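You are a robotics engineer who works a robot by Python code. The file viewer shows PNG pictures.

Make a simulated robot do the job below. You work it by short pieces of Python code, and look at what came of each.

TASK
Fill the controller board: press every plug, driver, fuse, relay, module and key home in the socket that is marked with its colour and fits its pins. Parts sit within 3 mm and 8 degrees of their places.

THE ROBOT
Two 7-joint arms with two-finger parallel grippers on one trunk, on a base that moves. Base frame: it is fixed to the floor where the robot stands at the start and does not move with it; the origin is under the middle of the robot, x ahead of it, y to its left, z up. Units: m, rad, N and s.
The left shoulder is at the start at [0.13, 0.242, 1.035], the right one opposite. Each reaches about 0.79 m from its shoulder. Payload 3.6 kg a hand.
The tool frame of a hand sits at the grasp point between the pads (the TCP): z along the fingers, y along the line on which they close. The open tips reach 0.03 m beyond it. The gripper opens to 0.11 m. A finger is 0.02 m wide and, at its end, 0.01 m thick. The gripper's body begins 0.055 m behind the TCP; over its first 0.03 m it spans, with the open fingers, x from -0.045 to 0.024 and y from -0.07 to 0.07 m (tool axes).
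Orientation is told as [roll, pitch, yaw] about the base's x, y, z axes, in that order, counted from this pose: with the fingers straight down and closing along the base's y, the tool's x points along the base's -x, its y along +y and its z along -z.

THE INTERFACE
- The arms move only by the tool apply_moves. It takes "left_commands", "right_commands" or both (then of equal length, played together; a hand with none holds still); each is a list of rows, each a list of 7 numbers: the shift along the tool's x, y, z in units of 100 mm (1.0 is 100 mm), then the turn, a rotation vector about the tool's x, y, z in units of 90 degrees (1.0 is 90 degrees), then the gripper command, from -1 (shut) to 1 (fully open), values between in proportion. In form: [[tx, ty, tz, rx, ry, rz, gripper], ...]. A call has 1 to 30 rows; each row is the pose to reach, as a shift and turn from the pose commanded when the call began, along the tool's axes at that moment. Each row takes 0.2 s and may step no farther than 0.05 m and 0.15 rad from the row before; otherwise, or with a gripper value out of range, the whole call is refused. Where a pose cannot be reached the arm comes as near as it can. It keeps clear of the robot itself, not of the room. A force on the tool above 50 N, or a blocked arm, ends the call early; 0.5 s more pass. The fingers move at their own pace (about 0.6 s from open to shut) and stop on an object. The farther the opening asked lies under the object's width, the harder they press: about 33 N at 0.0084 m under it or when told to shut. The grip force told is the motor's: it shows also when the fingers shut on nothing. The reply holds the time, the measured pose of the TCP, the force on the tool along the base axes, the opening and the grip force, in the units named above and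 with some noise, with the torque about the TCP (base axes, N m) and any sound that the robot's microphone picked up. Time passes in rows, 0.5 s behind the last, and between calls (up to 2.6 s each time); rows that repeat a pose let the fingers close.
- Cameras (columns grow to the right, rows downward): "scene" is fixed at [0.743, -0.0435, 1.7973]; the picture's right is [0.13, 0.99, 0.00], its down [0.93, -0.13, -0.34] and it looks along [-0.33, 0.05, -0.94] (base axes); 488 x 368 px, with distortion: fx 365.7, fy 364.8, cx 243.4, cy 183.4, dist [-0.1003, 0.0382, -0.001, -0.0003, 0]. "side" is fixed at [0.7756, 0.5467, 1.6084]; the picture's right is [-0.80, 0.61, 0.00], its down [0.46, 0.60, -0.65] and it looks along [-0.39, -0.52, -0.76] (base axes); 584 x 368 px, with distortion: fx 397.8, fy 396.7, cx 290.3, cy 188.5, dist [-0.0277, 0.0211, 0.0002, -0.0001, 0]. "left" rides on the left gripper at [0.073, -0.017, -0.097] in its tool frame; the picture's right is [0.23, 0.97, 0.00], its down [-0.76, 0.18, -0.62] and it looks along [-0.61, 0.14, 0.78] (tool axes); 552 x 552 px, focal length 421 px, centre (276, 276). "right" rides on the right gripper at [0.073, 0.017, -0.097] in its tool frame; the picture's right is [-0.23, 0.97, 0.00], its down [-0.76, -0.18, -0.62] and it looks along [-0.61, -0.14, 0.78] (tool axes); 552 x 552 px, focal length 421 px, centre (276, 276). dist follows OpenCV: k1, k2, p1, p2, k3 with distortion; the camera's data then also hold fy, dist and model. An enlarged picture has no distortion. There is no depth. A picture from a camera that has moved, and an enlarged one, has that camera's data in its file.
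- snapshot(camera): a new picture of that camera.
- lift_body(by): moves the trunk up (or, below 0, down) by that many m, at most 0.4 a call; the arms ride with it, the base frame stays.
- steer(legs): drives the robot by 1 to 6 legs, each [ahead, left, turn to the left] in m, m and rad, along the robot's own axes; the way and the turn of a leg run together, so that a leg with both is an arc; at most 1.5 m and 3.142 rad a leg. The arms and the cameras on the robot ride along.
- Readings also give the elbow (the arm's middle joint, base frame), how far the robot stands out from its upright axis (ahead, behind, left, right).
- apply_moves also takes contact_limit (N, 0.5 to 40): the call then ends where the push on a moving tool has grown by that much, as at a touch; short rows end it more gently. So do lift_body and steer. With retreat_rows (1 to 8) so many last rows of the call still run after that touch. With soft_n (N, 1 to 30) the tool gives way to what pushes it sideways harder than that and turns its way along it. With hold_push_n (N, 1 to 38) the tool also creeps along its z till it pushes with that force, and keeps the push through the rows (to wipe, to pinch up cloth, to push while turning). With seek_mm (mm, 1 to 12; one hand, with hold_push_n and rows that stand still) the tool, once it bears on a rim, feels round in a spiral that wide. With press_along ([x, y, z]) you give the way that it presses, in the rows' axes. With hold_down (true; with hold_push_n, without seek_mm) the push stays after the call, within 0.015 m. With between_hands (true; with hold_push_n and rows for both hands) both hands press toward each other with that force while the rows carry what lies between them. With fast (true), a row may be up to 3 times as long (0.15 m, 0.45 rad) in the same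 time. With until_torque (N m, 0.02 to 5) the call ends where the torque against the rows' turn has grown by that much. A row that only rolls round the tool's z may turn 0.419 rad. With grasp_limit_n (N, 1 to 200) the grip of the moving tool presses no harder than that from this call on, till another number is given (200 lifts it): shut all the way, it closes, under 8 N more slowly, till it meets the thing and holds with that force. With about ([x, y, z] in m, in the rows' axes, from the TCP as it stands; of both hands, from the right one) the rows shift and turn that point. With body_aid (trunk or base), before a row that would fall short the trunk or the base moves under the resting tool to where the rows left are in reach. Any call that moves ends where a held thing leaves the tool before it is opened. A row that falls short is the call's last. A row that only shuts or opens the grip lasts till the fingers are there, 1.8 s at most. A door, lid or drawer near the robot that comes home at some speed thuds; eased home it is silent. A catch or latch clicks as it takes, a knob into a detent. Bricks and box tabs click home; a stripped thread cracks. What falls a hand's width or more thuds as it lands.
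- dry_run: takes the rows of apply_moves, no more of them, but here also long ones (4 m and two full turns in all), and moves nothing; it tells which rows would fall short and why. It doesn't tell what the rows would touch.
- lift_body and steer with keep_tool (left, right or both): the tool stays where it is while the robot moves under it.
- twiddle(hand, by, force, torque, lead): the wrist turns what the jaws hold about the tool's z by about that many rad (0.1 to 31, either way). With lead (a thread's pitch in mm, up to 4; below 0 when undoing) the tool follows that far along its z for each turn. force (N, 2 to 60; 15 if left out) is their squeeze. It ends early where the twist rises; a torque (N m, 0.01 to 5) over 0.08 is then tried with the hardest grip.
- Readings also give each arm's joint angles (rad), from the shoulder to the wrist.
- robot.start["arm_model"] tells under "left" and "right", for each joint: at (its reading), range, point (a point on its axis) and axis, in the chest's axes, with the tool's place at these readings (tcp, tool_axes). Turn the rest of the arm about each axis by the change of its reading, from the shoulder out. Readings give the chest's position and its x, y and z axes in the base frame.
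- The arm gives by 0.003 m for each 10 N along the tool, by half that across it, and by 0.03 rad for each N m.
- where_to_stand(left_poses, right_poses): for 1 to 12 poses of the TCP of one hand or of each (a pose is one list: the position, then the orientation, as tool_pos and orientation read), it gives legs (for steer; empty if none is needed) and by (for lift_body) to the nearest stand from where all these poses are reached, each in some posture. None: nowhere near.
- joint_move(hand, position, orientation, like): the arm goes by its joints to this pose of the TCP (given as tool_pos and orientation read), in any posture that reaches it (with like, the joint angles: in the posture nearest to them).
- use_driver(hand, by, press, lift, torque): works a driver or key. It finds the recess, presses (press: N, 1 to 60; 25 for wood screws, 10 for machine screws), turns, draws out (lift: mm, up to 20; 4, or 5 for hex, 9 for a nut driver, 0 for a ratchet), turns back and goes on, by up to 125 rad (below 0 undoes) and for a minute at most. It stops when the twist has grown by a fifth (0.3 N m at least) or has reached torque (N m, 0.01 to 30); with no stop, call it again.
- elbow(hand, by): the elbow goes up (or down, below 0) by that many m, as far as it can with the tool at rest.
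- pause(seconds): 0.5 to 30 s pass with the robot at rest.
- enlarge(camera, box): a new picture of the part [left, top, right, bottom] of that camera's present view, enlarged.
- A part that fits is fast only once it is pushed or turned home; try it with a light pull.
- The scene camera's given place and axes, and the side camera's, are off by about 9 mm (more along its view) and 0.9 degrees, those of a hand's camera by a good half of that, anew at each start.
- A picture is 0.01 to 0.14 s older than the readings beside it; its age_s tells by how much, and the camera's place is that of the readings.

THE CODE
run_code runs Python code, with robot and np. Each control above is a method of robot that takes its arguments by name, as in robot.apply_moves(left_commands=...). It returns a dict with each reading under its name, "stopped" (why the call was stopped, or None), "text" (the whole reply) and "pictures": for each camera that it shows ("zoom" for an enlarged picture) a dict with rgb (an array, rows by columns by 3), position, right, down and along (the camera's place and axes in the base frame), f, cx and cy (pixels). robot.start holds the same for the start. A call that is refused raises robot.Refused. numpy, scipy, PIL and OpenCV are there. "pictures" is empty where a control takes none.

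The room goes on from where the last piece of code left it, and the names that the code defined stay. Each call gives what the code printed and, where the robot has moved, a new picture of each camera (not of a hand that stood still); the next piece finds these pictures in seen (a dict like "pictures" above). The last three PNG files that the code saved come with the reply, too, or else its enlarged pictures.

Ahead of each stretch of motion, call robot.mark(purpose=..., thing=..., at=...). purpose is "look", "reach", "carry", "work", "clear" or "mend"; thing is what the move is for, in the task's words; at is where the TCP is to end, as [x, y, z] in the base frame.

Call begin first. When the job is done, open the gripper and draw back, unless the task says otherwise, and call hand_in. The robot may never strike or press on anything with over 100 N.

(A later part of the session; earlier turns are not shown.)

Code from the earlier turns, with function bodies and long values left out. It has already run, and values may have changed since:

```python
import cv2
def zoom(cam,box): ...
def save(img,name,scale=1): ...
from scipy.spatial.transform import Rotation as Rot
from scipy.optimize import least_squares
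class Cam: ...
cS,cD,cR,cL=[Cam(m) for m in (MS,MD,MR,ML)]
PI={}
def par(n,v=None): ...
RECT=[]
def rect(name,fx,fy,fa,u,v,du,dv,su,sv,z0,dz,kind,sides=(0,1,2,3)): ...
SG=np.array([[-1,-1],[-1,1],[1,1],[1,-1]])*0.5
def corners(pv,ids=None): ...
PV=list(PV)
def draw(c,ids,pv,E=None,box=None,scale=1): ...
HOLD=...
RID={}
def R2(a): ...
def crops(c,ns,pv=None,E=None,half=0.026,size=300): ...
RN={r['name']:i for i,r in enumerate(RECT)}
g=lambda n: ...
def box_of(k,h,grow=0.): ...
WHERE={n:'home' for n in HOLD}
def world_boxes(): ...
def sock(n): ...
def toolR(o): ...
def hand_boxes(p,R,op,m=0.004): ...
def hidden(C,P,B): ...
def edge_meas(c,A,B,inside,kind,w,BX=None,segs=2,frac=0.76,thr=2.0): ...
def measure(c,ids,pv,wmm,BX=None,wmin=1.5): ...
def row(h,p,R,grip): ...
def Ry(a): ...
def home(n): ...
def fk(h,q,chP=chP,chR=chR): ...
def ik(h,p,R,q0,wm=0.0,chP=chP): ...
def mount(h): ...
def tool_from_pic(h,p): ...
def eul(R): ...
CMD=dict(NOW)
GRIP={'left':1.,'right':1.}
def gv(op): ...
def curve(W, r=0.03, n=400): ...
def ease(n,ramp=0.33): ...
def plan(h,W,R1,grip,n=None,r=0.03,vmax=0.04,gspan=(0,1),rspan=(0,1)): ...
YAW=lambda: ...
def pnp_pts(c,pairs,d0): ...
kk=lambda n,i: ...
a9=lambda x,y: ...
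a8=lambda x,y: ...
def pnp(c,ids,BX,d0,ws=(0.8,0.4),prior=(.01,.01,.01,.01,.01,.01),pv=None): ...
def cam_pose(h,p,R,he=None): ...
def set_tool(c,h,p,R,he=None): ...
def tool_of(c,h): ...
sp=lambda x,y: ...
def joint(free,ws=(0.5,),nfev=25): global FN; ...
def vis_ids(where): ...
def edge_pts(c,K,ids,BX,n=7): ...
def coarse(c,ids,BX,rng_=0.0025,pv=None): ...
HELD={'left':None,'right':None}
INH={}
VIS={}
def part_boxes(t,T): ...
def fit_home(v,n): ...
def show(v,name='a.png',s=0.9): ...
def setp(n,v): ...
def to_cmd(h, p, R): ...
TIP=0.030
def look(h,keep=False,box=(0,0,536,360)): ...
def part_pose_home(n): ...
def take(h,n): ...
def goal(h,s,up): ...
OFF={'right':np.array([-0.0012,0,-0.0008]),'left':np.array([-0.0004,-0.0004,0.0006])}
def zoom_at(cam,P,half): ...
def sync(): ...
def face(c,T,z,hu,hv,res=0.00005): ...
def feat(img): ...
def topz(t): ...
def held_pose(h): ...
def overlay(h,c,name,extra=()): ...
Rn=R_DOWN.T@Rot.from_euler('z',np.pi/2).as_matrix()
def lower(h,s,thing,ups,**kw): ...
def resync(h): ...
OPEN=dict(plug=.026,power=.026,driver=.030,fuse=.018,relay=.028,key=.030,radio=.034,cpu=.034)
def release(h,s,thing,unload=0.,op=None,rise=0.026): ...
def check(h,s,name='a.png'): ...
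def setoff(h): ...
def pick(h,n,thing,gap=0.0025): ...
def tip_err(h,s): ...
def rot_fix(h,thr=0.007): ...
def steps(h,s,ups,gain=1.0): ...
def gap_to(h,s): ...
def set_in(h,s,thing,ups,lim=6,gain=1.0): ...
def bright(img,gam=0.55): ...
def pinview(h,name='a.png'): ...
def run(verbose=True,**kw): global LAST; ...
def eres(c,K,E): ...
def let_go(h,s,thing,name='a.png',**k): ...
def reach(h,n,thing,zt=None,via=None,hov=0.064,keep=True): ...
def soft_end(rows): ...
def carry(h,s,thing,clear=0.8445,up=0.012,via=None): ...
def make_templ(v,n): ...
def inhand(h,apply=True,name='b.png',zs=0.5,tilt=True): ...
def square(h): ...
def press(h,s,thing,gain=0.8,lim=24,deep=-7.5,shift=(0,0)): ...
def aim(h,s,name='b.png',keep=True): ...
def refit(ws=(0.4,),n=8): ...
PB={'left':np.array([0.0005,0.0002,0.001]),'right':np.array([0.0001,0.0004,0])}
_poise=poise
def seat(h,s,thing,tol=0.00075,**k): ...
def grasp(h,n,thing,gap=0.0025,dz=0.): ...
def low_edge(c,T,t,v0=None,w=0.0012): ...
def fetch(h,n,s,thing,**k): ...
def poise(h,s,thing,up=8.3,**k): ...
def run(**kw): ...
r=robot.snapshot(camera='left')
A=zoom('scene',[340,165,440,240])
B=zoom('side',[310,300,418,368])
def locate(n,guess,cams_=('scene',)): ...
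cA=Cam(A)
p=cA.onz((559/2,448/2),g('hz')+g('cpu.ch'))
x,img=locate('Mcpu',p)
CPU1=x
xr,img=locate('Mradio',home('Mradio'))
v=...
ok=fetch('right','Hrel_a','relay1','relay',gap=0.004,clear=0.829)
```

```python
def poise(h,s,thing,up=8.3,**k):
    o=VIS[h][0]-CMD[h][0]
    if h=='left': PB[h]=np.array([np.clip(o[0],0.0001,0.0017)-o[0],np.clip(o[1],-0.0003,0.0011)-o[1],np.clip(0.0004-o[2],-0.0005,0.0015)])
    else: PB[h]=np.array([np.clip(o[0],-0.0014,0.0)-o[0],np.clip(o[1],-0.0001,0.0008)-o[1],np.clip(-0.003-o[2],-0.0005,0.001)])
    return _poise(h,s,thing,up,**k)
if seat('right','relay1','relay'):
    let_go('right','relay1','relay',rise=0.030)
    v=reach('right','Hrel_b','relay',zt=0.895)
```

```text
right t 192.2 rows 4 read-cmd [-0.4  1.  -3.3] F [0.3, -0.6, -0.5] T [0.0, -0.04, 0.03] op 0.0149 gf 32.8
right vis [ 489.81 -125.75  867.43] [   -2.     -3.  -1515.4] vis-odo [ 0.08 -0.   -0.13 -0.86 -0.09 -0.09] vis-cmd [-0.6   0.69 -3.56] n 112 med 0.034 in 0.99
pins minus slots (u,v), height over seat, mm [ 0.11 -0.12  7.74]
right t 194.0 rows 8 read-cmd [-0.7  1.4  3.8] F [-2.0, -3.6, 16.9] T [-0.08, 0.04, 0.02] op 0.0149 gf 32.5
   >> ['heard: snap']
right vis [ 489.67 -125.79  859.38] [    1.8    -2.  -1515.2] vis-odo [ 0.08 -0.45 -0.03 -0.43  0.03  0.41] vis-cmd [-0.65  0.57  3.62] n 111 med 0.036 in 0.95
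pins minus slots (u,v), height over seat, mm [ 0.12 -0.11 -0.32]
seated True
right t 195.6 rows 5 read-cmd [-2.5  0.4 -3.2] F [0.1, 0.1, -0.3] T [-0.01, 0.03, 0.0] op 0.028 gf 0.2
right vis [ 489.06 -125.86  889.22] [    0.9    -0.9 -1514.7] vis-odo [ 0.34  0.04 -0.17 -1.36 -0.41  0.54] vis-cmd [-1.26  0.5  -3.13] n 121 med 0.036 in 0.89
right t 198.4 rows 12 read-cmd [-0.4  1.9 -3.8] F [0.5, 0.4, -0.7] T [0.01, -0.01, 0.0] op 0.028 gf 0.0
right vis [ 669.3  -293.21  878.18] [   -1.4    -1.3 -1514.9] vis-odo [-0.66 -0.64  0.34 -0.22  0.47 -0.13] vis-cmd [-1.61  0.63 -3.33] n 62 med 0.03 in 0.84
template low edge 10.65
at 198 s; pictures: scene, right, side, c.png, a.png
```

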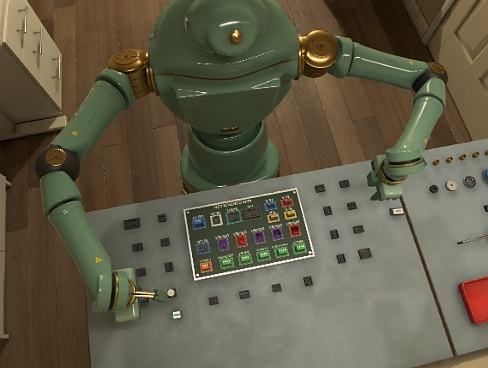

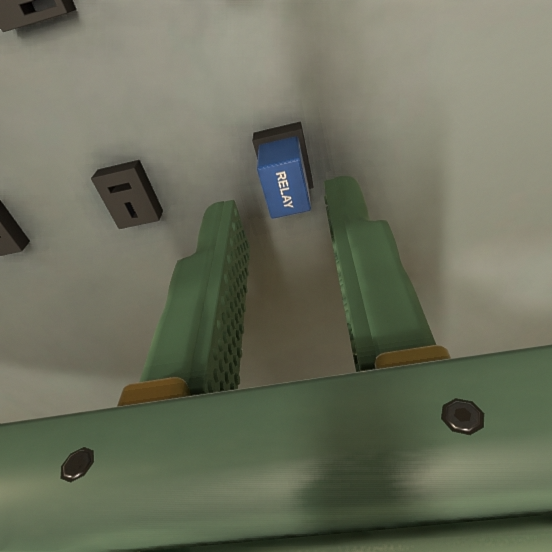

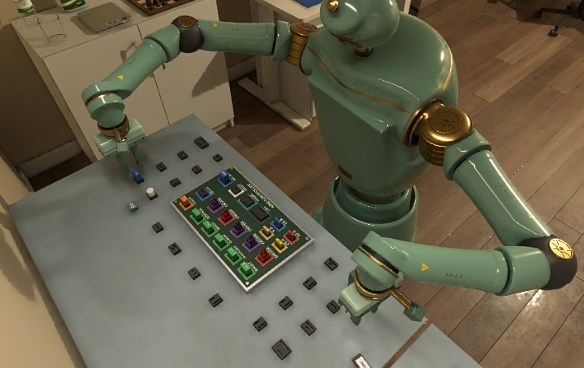

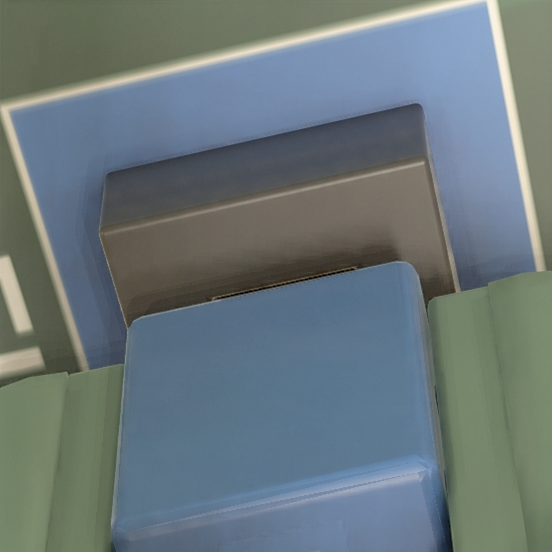

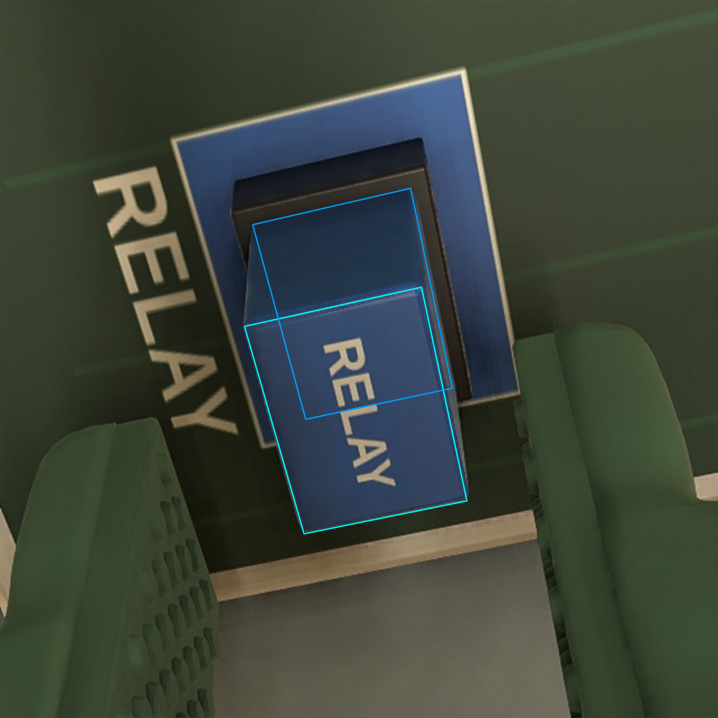

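```python
if fetch('right','Hrel_b','relay2','relay',gap=0.0042,clear=0.8445) and seat('right','relay2','relay'):
    let_go('right','relay2','relay',rise=0.030)
    xr,img=locate('Mradio',home('Mradio'));print(xr,home('Mradio'),g('Mradio.a'))
    x,img=locate('Mcpu',home('Mcpu'));print(x,CPU1)
    cz=zoom_at('side',home('Mradio')+[0,0,0.002],14);save(bright(cz.rgb,0.6),'b.png',1.6)
```

```text
right t 200.2 rows 6 read-cmd [ 0.3 -0.4 -3.8] F [-0.8, -0.8, -0.5] T [0.0, 0.05, -0.02] op 0.015 gf 33.1
right vis [ 671.01 -294.59  842.73] [   -3.7    -2.4 -1509.5] vis-odo [-0.36 -0.18  0.23  0.06 -0.22 -0.4 ] vis-cmd [-0.2  -0.78 -3.08] n 32 med 0.01 in 1.0
in hand [ 1.42  0.   34.35]
grasp ok True off target mm [ 1.36 -1.25  0.15]
right t 203.3 rows 13 read-cmd [-1.7  2.7 -3.6] F [-0.6, -1.0, 0.3] T [0.02, 0.03, -0.04] op 0.015 gf 32.9
right vis [ 559.94 -121.43  873.31] [   -1.8    -1.9 -1509.4] vis-odo [ 0.74 -0.06 -0.02 -0.56 -0.7   0.08] vis-cmd [-1.03  1.77 -3.6 ] n 130 med 0.025 in 0.99
in-hand shift du,dv mm, yaw mrad, along view mm [-0.04 -0.27 -6.36  0.57] tilt mrad -6.6 low-edge rest 0.0 corr 0.89
in hand [ 1.38  0.   33.78] pins minus slots [ 0.37  1.09 12.05]
right t 204.4 rows 4 read-cmd [-2.   2.2 -1.8] F [0.6, 0.4, 0.9] T [-0.02, 0.05, -0.01] op 0.015 gf 33.4
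right vis [ 559.77 -122.59  869.19] [   -1.4    -1.2 -1509.2] vis-odo [ 0.59 -0.64 -0.49  0.41  0.3  -0.14] vis-cmd [-0.91  0.7  -3.37] n 124 med 0.028 in 0.96
pins minus slots (u,v), height over seat, mm [ 0.15 -0.03  7.93]
right t 206.2 rows 8 read-cmd [-2.4  0.4  2.4] F [-2.1, -3.1, 17.1] T [-0.03, 0.08, 0.0] op 0.0149 gf 32.8
   >> ['heard: snap']
right vis [ 559.67 -122.72  861.28] [    1.4     1.7 -1510.6] vis-odo [ 0.52  0.07  1.36  0.01 -0.66  0.19] vis-cmd [-0.9   0.55  4.15] n 111 med 0.03 in 0.96
pins minus slots (u,v), height over seat, mm [ 0.16 -0.03  0.03]
seated True
right t 207.9 rows 5 read-cmd [-1.3  0.2 -4.2] F [-0.6, -0.1, 0.1] T [0.01, 0.0, -0.02] op 0.0278 gf 0.0
right vis [ 559.42 -124.19  889.75] [    0.3     1.8 -1510.5] vis-odo [ 0.31 -0.32  0.18  0.05  0.22  1.74] vis-cmd [-1.15 -0.92 -4.05] n 149 med 0.024 in 0.95
[ 0.7225 -0.2084  0.0158] [ 0.7224 -0.2084  0.8084] 0.019978049857799916
[ 0.5305  0.4372 -0.0643] [ 0.5305  0.4372 -0.0644]
at 208 s; pictures: scene, right, side, c.png, a.png, b.png
```

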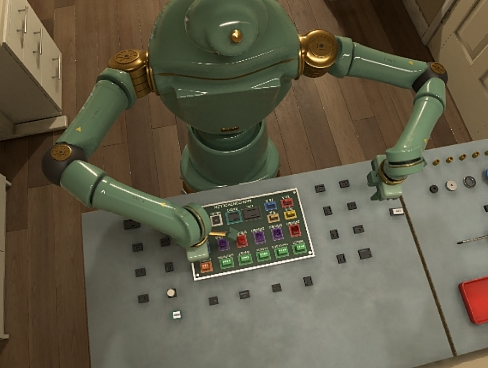

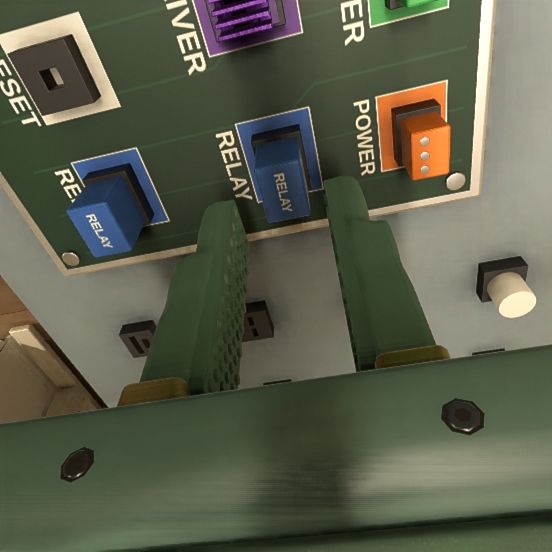

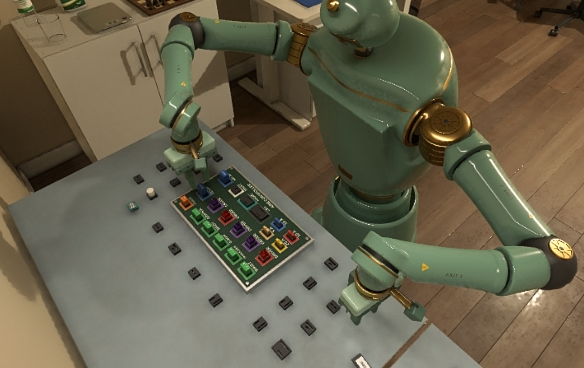

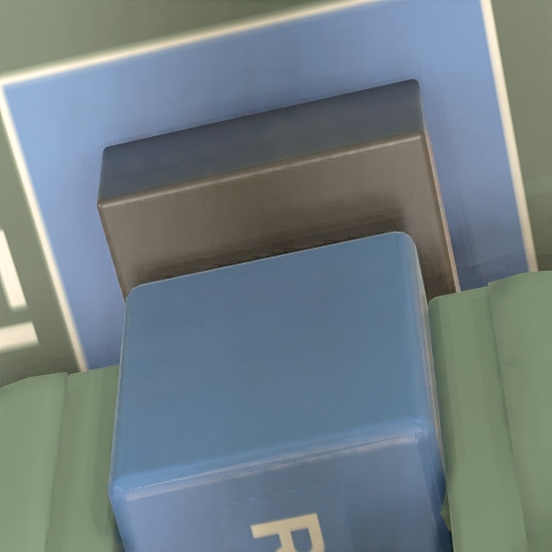

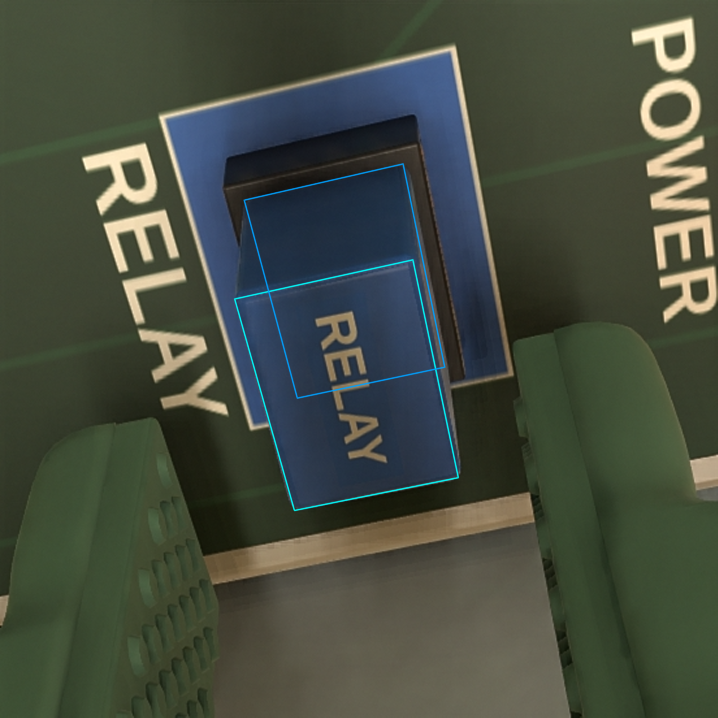

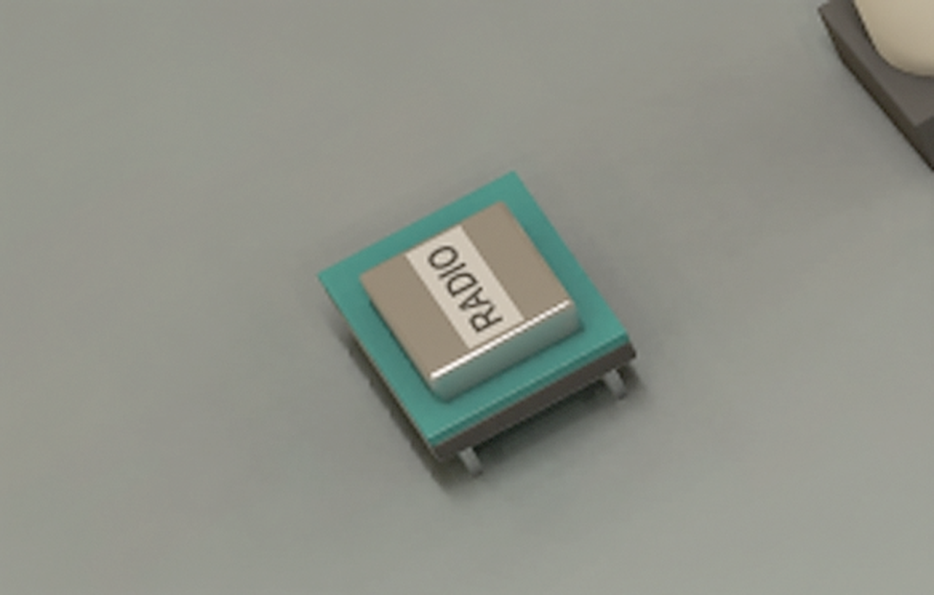

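```python
OFF['right']=np.array([-0.0009,0.0004,-0.0032])
def reach(h,n,thing,zt=None,via=None,hov=0.064,keep=True,rv=None):
    p=home(n)+[0,0,hov+(0.006 if HOLD[n][0]=='relay' else 0)];pc=p-OFF[h];p0=CMD[h][0];Rc=Ry(g(n+'.a')-np.pi/2)@VIS[h][1].T@CMD[h][1]
    zt=(zt-OFF[h][2]) if zt else max(p0[2]+0.006,pc[2]+0.015);d=(pc-p0)*[1,1,0]
    W=[np.r_[(p0+0.15*d)[:2],zt]]+([np.r_[via,zt]] if via is not None else [])+[np.r_[pc[:2],zt],pc]
    rr=[(0.03,0.03)]+([(0.05,0.05)] if via is not None else [])+[(0.04,rv or max(zt-pc[2]-0.005,0.004))]
    rows=plan(h,W,Rc,gv(OPEN[HOLD[n][0]]),r=rr,vmax=0.034,gspan=(0.3,1),rspan=(0,0.8));rows=soft_end(rows)
    robot.mark(purpose='reach',thing=thing,at=[float(x) for x in p]);r=run(**{h:rows})
    v=look(h,keep=keep);make_templ(v,n);return v
v=reach('right','Mradio','radio module',zt=0.894,hov=0.043,rv=0.028,keep=False);show(v,'a.png',0.7)
Z=zoom('right',[220,115,350,245]);cZ=Cam(Z);set_tool(cZ,'right',*VIS['right']);cZ.rgb=bright(cZ.rgb,0.6);save(draw(cZ,RID['Mradio'],PV,None,None,2),'b.png')
```

```text
right t 210.4 rows 11 read-cmd [-1.3  1.4 -3.2] F [0.9, 0.4, 0.6] T [0.0, -0.02, -0.04] op 0.0339 gf 0.0
right vis [ 722.83 -209.09  851.05] [   -1.2     0.1 -1553.1] vis-odo [ 1.03 -0.16 -0.75 -0.28  0.13  0.45] vis-cmd [-0.5  -0.27 -3.53] n 48 med 0.046 in 0.88
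template low edge 13.81
at 210 s; pictures: scene, right, side, a.png, b.png
```

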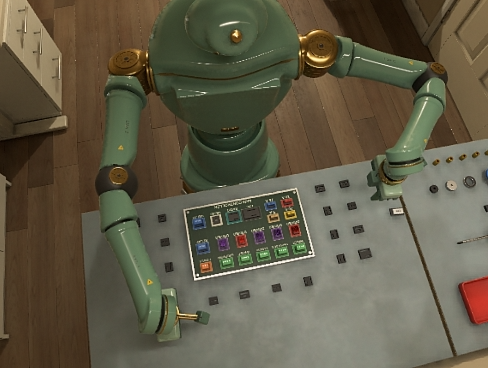

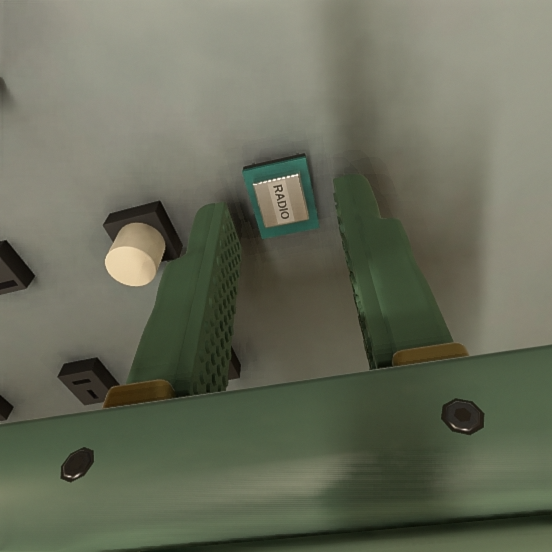

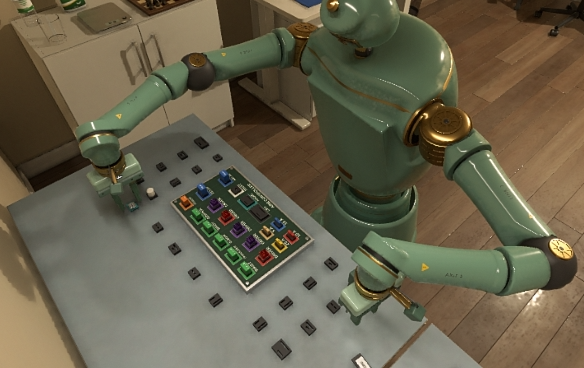

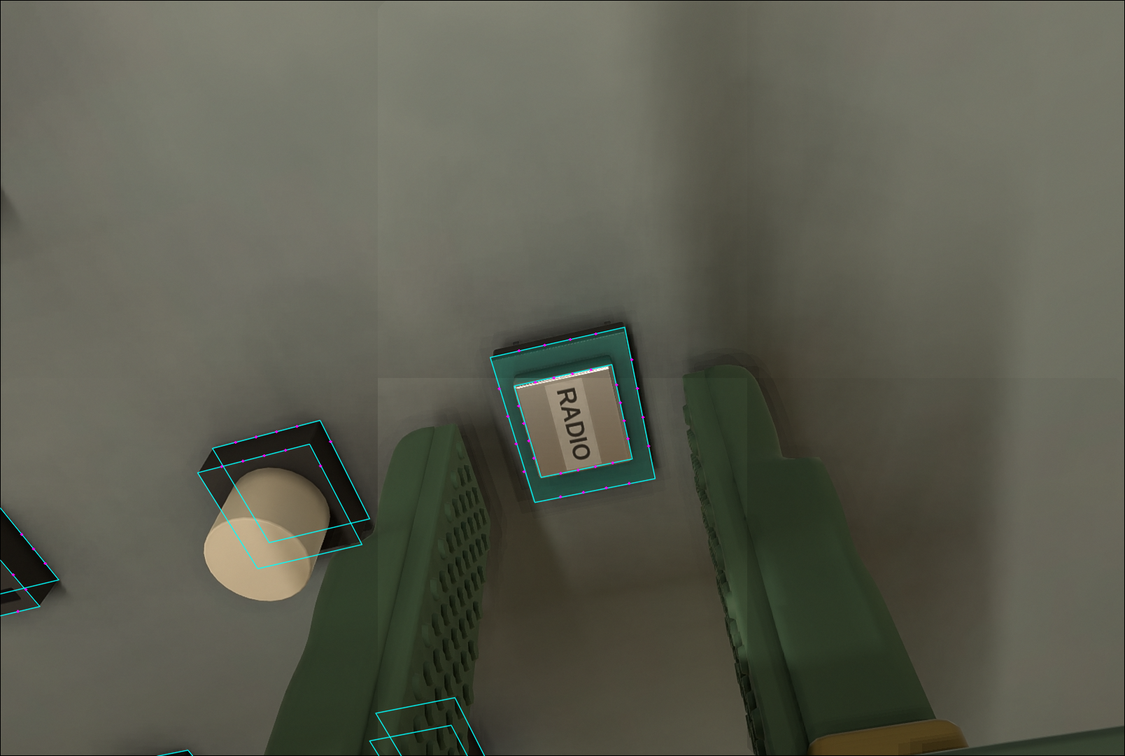

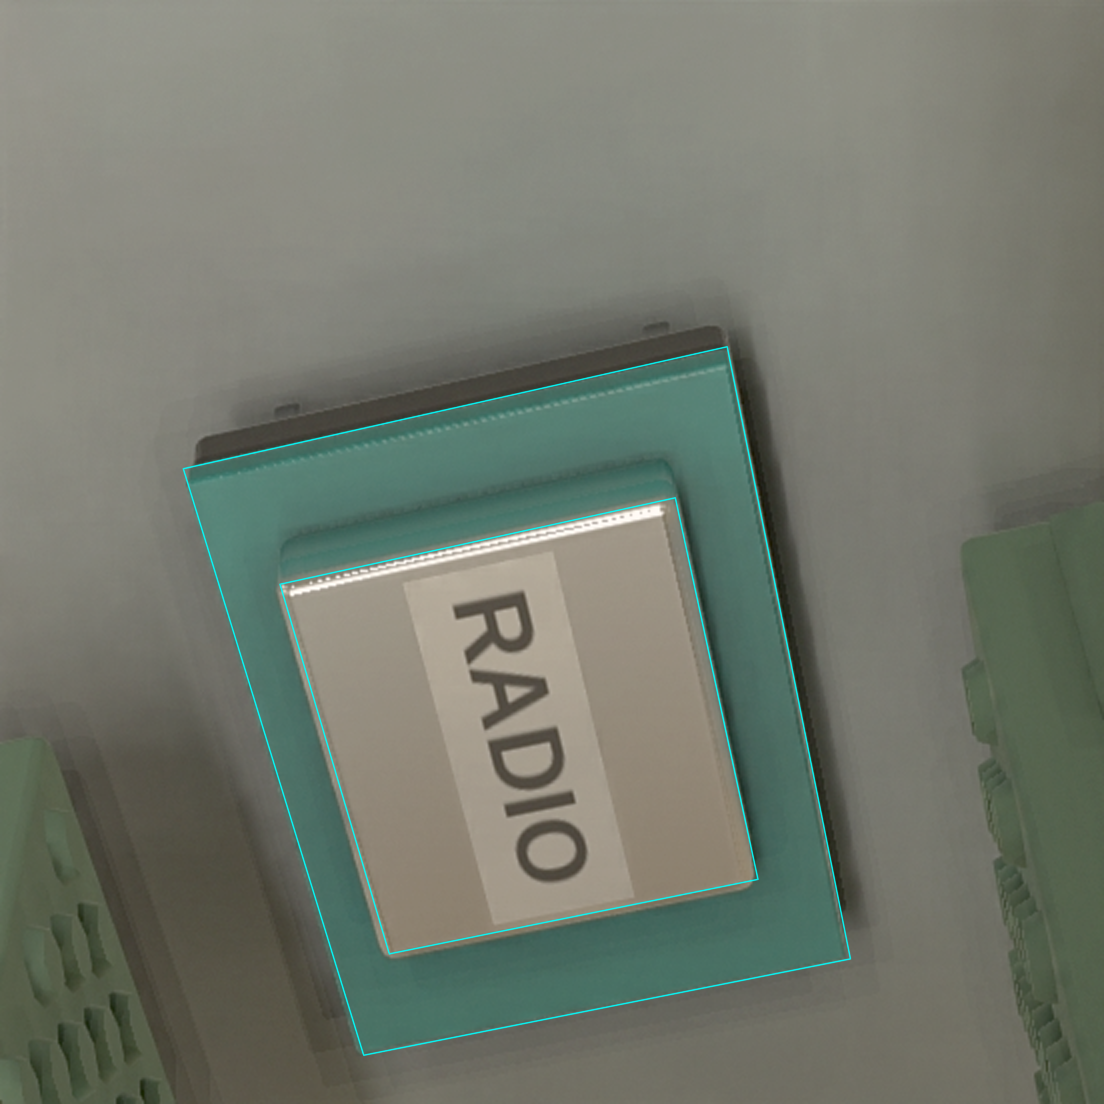

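```python
par('mz',g('hz')+g('hh')+0.007);par('m.h1',0.0025)
for n,t,L in (('Mradio','radio',0.028),('Mcpu','cpu',0.040)):
    setp(t+'.ch',g(t+'.ch')+g('hz')-g('mz'));setp(t+'.bh',0.0041);setp(t+'.bu',0.0219);setp(t+'.bv',L-0.0001)
    for i in RID[n]: RECT[i]['idx'][9]=PI['mz']
    RECT[RN[n+':top']]['sides']=(0,2,3)
    for nm,dz,kind in ((':pcb','m.h1','any'),(':top2','0','dark')):
        rect(n+nm.replace('top2','pcb'),n+'.x',n+'.y',n+'.a','0','0','0','0',t+'.bu',t+'.bv','mz',dz,kind,sides=(1,));RID[n].append(len(RECT)-1)
KIND=np.array([dict(any=0,bright=1,dark=2)[r_['kind']] for r_ in RECT]);ALL=list(range(len(RECT)))
def home(n): return np.array([g(n+'.x'),g(n+'.y'),g('mz' if n[0]=='M' else 'hz')])
def fit_module(h,n,box):
    t=HOLD[n][0];Z=zoom(h,box);c=Cam(Z);set_tool(c,h,*VIS[h]);ids=RID[n];fi=[PI[k] for k in(n+'.x',n+'.y',n+'.a',t+'.cdv',t+'.cv',t+'.cu',t+'.bv',t+'.bu')];pv=np.array(PV);x0=pv[fi].copy();x=x0.copy()
    for w in (0.6,0.3,0.2):
        E=measure(c,ids,pv,w)
        def f(x): pv[fi]=x;return np.r_[eres(c,corners(pv),E)/1.0,(x-x0)/[.001,.001,.02,.001,.001,.001,.0003,.0003]]
        x=least_squares(f,x,loss='cauchy',x_scale=1e-3).x;f(x)
    for i in fi:PV[i]=float(pv[i])
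    print(np.round(x*1e3,2),np.round((x-x0)*1e3,2),len(E));make_templ(dict(c=c),n)
    c2=Cam(Z);c2.R,c2.C=c.R,c.C;c2.rgb=bright(c.rgb,0.6);img=draw(c2,ids,PV,E,None,2);p,Q=part_pose_home(n)
    for k in range(2):
        du,dv,su,sv=[g(f'{t}.s{k}{a}') for a in('du','dv','su','sv')];P=np.c_[du+SG[:,0]*su,dv+SG[:,1]*sv,[-0.007]*4]@Q.T+p
        cv2.polylines(img,[np.round(((c.proj(P)+.5)*2-.5)*16).astype(np.int32)],True,(255,255,0),1,cv2.LINE_AA,4)
    save(img,'b.png')
setp('Mradio.y',g('Mradio.y')-0.0004);setp('radio.cdv',g('radio.cdv')+0.0004)
fit_module('right','Mradio',[220,115,350,245]);v=look('right');fit_module('right','Mradio',[220,115,350,245])
cz=zoom_at('side',home('Mradio')+[0,0,0.002],14);cz.rgb=bright(cz.rgb,0.6);save(draw(cz,RID['Mradio'],PV,None,None,1.6),'a.png')
```

```text
[ 722.32 -209.16   15.53    1.97   17.65   16.1    27.81   22.06] [-0.1  -0.35 -4.44  0.13  0.2   0.31 -0.09  0.16] 36
template low edge 13.89
right vis [ 722.84 -209.08  851.12] [   -0.9     0.4 -1553.2] vis-odo [ 1.04 -0.15 -0.69 -0.03 -0.12  0.39] vis-cmd [-0.49 -0.26 -3.47] n 44 med 0.014 in 1.0
[ 722.33 -209.17   15.26    1.97   17.66   16.1    27.82   22.08] [ 0.01 -0.01 -0.27 -0.    0.01  0.01  0.01  0.02] 36
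template low edge 13.89
at 210 s; pictures: b.png, a.png
```

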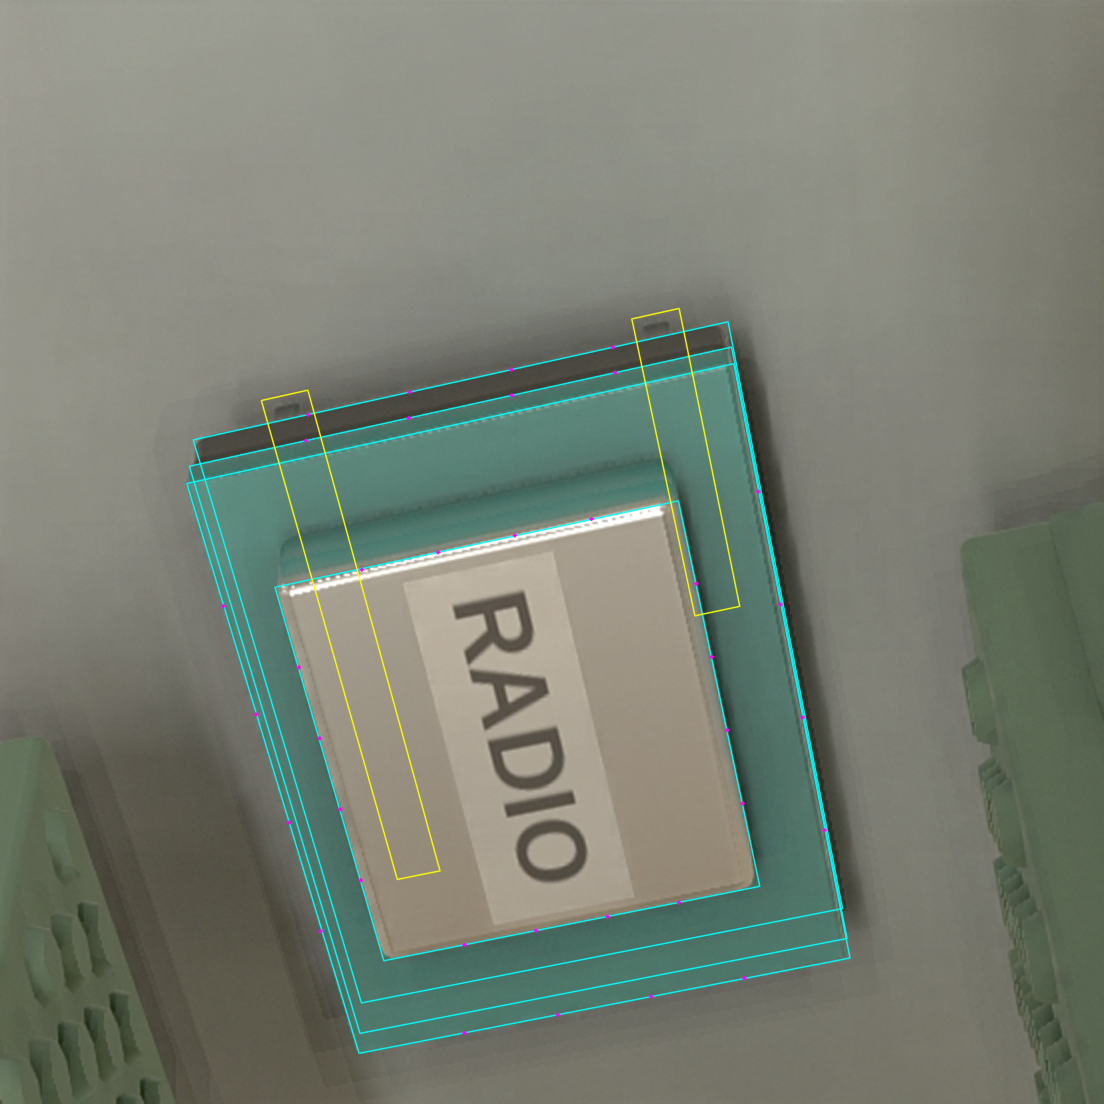

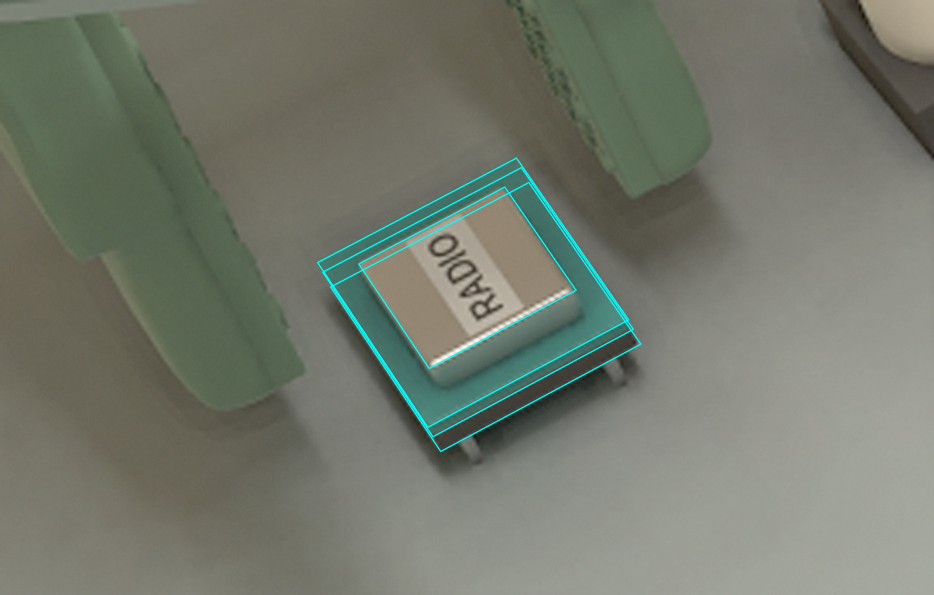

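```python
def straddle(h,n,thing,gap=0.0009):
    p=home(n)+[0,0,TIP+gap];pc=p-(VIS[h][0]-CMD[h][0]);rv=Rot.from_matrix(Ry(g(n+'.a')-np.pi/2)@VIS[h][1].T).as_rotvec();Rc=Rot.from_rotvec(rv*0.7).as_matrix()@CMD[h][1]
    rows=[row(h,CMD[h][0]+(pc-CMD[h][0])*[fl,fl,f],Rc,gv(0.027)) for f,fl in ((0.3,0.7),(0.68,1),(0.92,1),(1,1))]
    robot.mark(purpose='reach',thing=thing,at=[float(x) for x in p]);r=run(**{h:rows});v=look(h)
    e=VIS[h][0]-p;print('off target mm',np.round(e*1e3,2),'tilt',np.round(Rot.from_matrix(VIS[h][1]@Ry(g(n+'.a')-np.pi/2).T).as_rotvec()*1e3,1));return e,v
e,v=straddle('right','Mradio','radio module');show(v,'a.png',0.7)
cz=zoom_at('side',home('Mradio')+[0,0,0.002],16);save(bright(cz.rgb,0.6),'b.png',1.5)
```

```text
right t 211.5 rows 4 read-cmd [-2.   0.7 -5.5] F [0.5, 0.1, 0.1] T [0.0, 0.02, 0.0] op 0.0269 gf 0.1
right vis [ 721.24 -209.32  836.99] [   -0.9    -0.5 -1552.3] vis-odo [ 0.1   0.06  0.68  0.08  0.01 -0.25] vis-cmd [-1.58 -0.4  -4.22] n 36 med 0.015 in 1.0
off target mm [-1.09 -0.14 -0.75] tilt [-0.5  0.8  3.2]
at 212 s; pictures: scene, right, side, a.png, b.png
```

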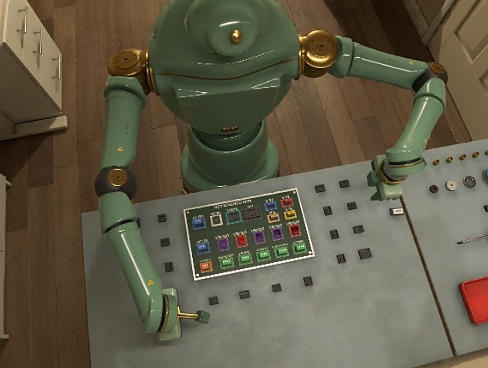

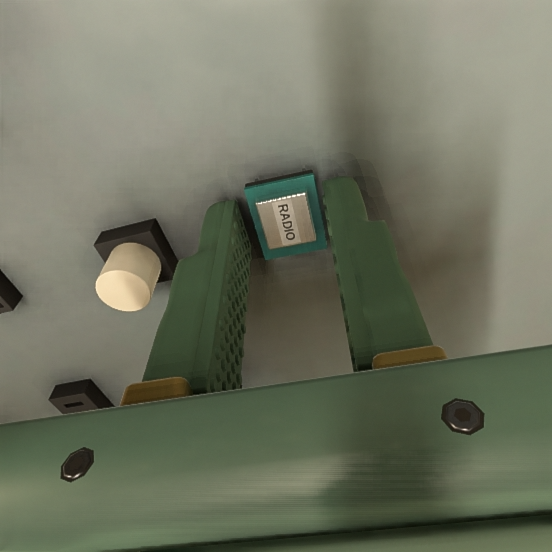

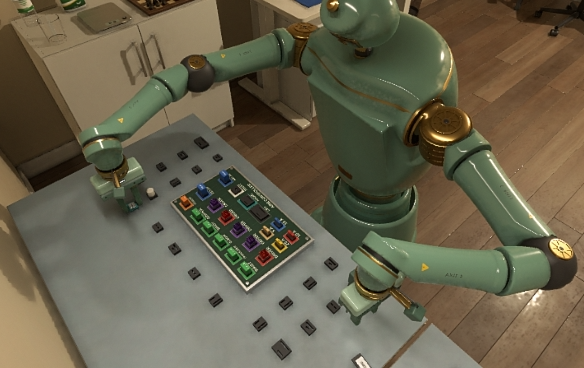

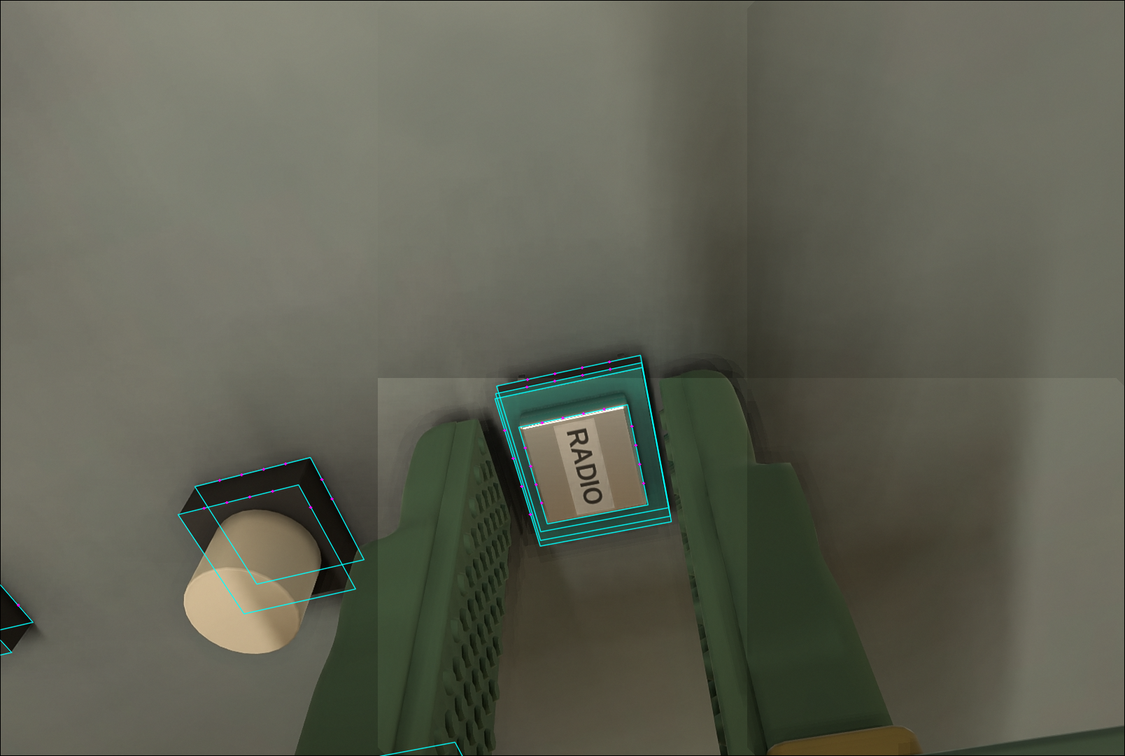

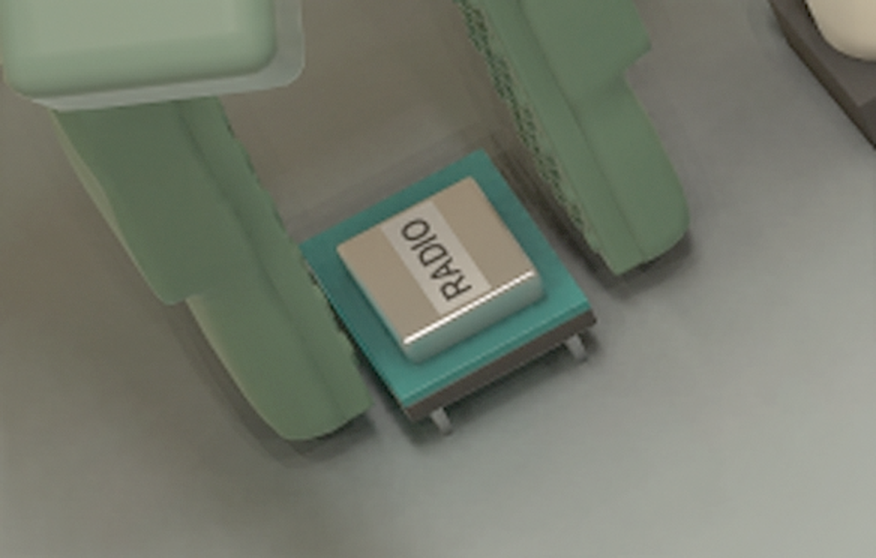

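```python
def close_on(h,n,thing,e):
    pc=CMD[h][0]-e*[0.7,0.5,0.9];rows=[row(h,pc,CMD[h][1],GRIP[h]),row(h,pc,CMD[h][1],-1.)]
    robot.mark(purpose='reach',thing=thing,at=[float(x) for x in VIS[h][0]-e]);r=run(**{h:rows})
    WHERE[n]='hand';HELD[h]=n;p,R=VIS[h][0]-e,VIS[h][1];INH[h]=(R.T@(home(n)-p)*[1,0,1],Rn)
    v=look(h);take(h,n);x=inhand(h,apply=False,name='a.png',tilt=False);return r['stopped'] is None and abs(r[h+'_opening']-0.0205)<0.0016
ok=close_on('right','Mradio','radio module',e);print(ok)
if ok:
    r=carry('right','radio','radio module',clear=0.8445,via=(0.62,-0.06));v,e=aim('right','radio',keep=False)
```

```text
right t 212.2 rows 2 read-cmd [-2.   1.1 -3. ] F [1.2, -0.2, 1.3] T [0.0, -0.02, 0.01] op 0.0212 gf 33.0
right vis [ 722.09 -209.3   838.48] [   -1.4     0.2 -1552.3] vis-odo [ 0.37 -0.34 -0.29  0.   -0.12  0.06] vis-cmd [-1.49 -0.46 -3.39] n 12 med 0.008 in 1.0
in hand [ 0.12  0.   31.65]
in-hand shift du,dv mm, yaw mrad, along view mm [-0.04 -0.37 -1.7   1.04] tilt mrad 0.0 low-edge rest -1.14 corr 0.98
True
right t 216.1 rows 18 read-cmd [-2.1  2.1 -3.2] F [-0.1, -0.2, -0.9] T [0.0, -0.04, -0.01] op 0.0212 gf 33.2
right vis [483.1  -27.05 871.46] [    4.5    -0.2 -1511.5] vis-odo [ 0.21 -0.08 -0.07 -0.51  0.    0.39] vis-cmd [-1.7   0.99 -3.06] n 113 med 0.032 in 0.83
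in-hand shift du,dv mm, yaw mrad, along view mm [-0.05 -0.39  2.18 -3.5 ] tilt mrad -101.7 low-edge rest -0.16 corr 0.84
in hand [-3.27 -0.   35.1 ] pins minus slots [-0.57 -3.41  8.88]
at 216 s; pictures: scene, right, side, a.png, b.png
```

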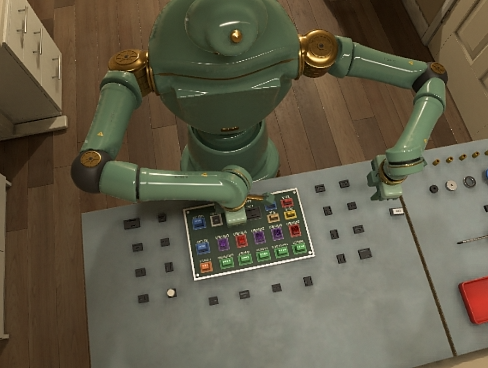

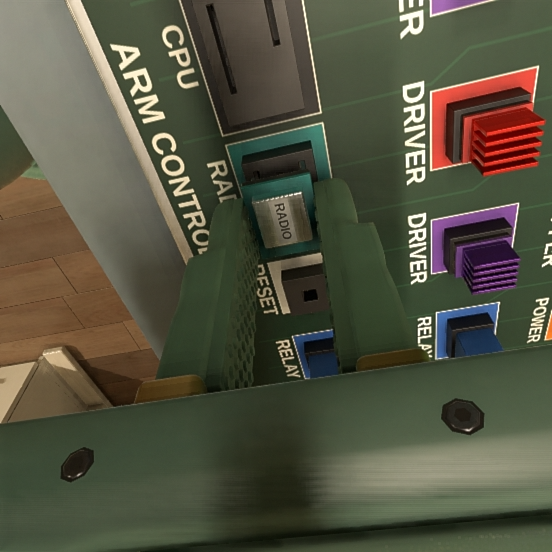

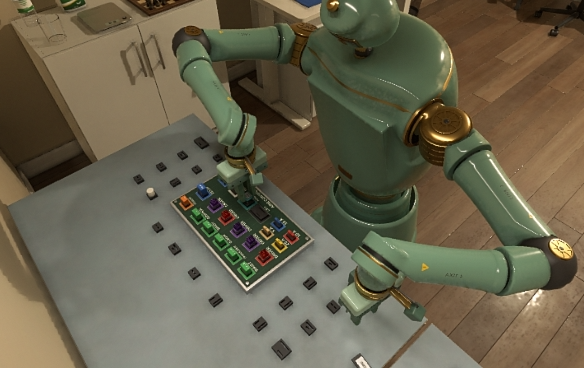

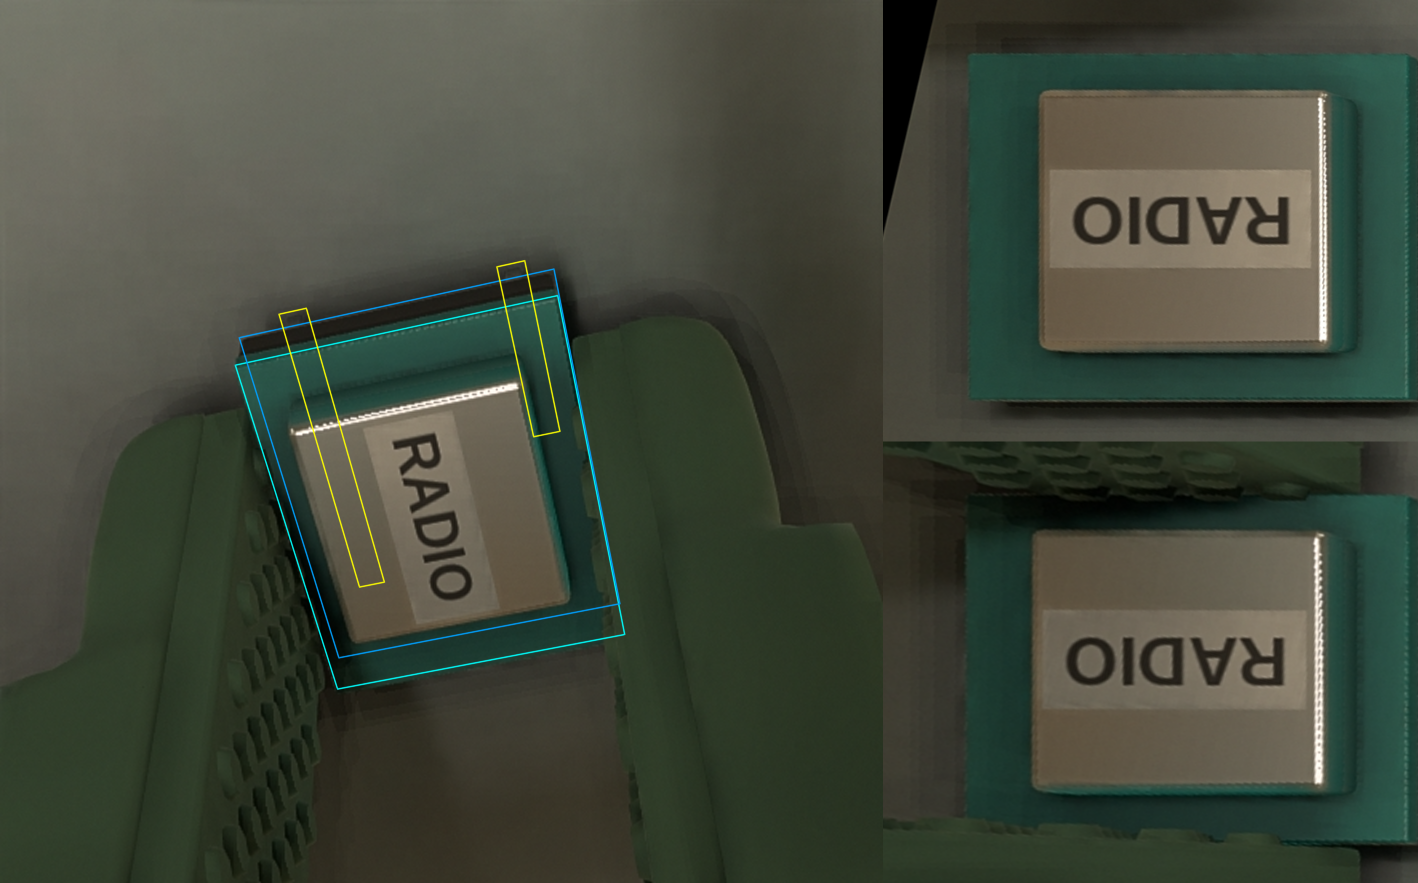

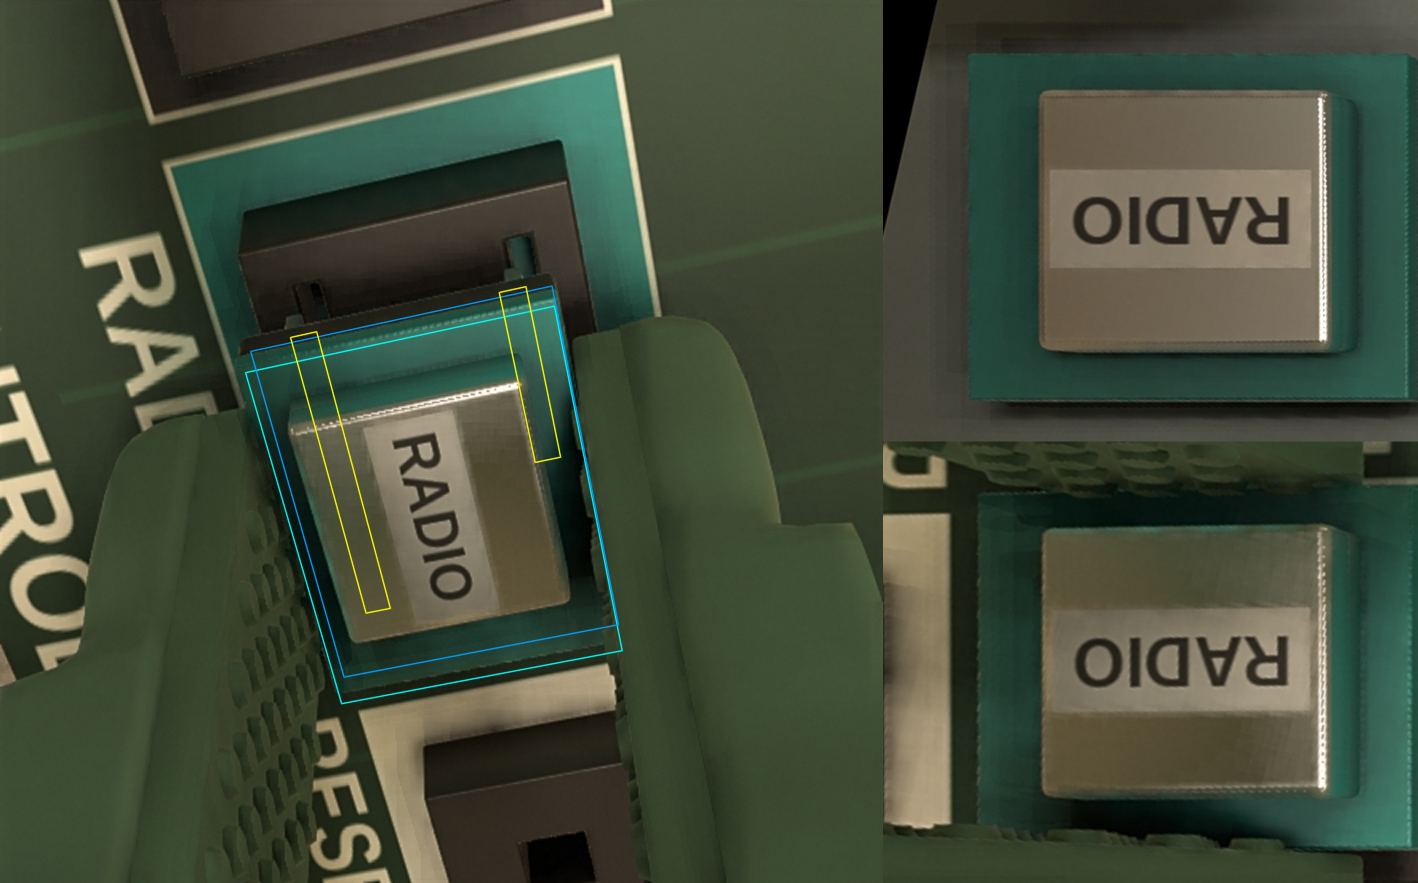

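```python
import inspect
INH['right']=(np.array([0.00012,0,0.03165]),Rn)
v=look('right',keep=False)
x=inhand('right',tilt=False,zs=0.2);square('right');setoff('right')
print(INH['right'][0]*1e3, Rot.from_euler('z',g('ba')).as_matrix().T@tip_err('right','radio')*1e3)
c=pinview('right','c.png')
```

```text
right vis [483.1  -27.05 871.46] [    4.5    -0.2 -1511.5] vis-odo [ 0.21 -0.08 -0.07 -0.5   0.    0.4 ] vis-cmd [-1.7   1.   -3.06] n 113 med 0.033 in 0.83
in-hand shift du,dv mm, yaw mrad, along view mm [-0.04 -0.35 -1.18  0.54] tilt mrad 0.0 low-edge rest -1.06 corr 0.92
[ 0.1041  0.     31.1059] [-0.593   0.6237 12.8794]
at 216 s; pictures: b.png, c.png
```

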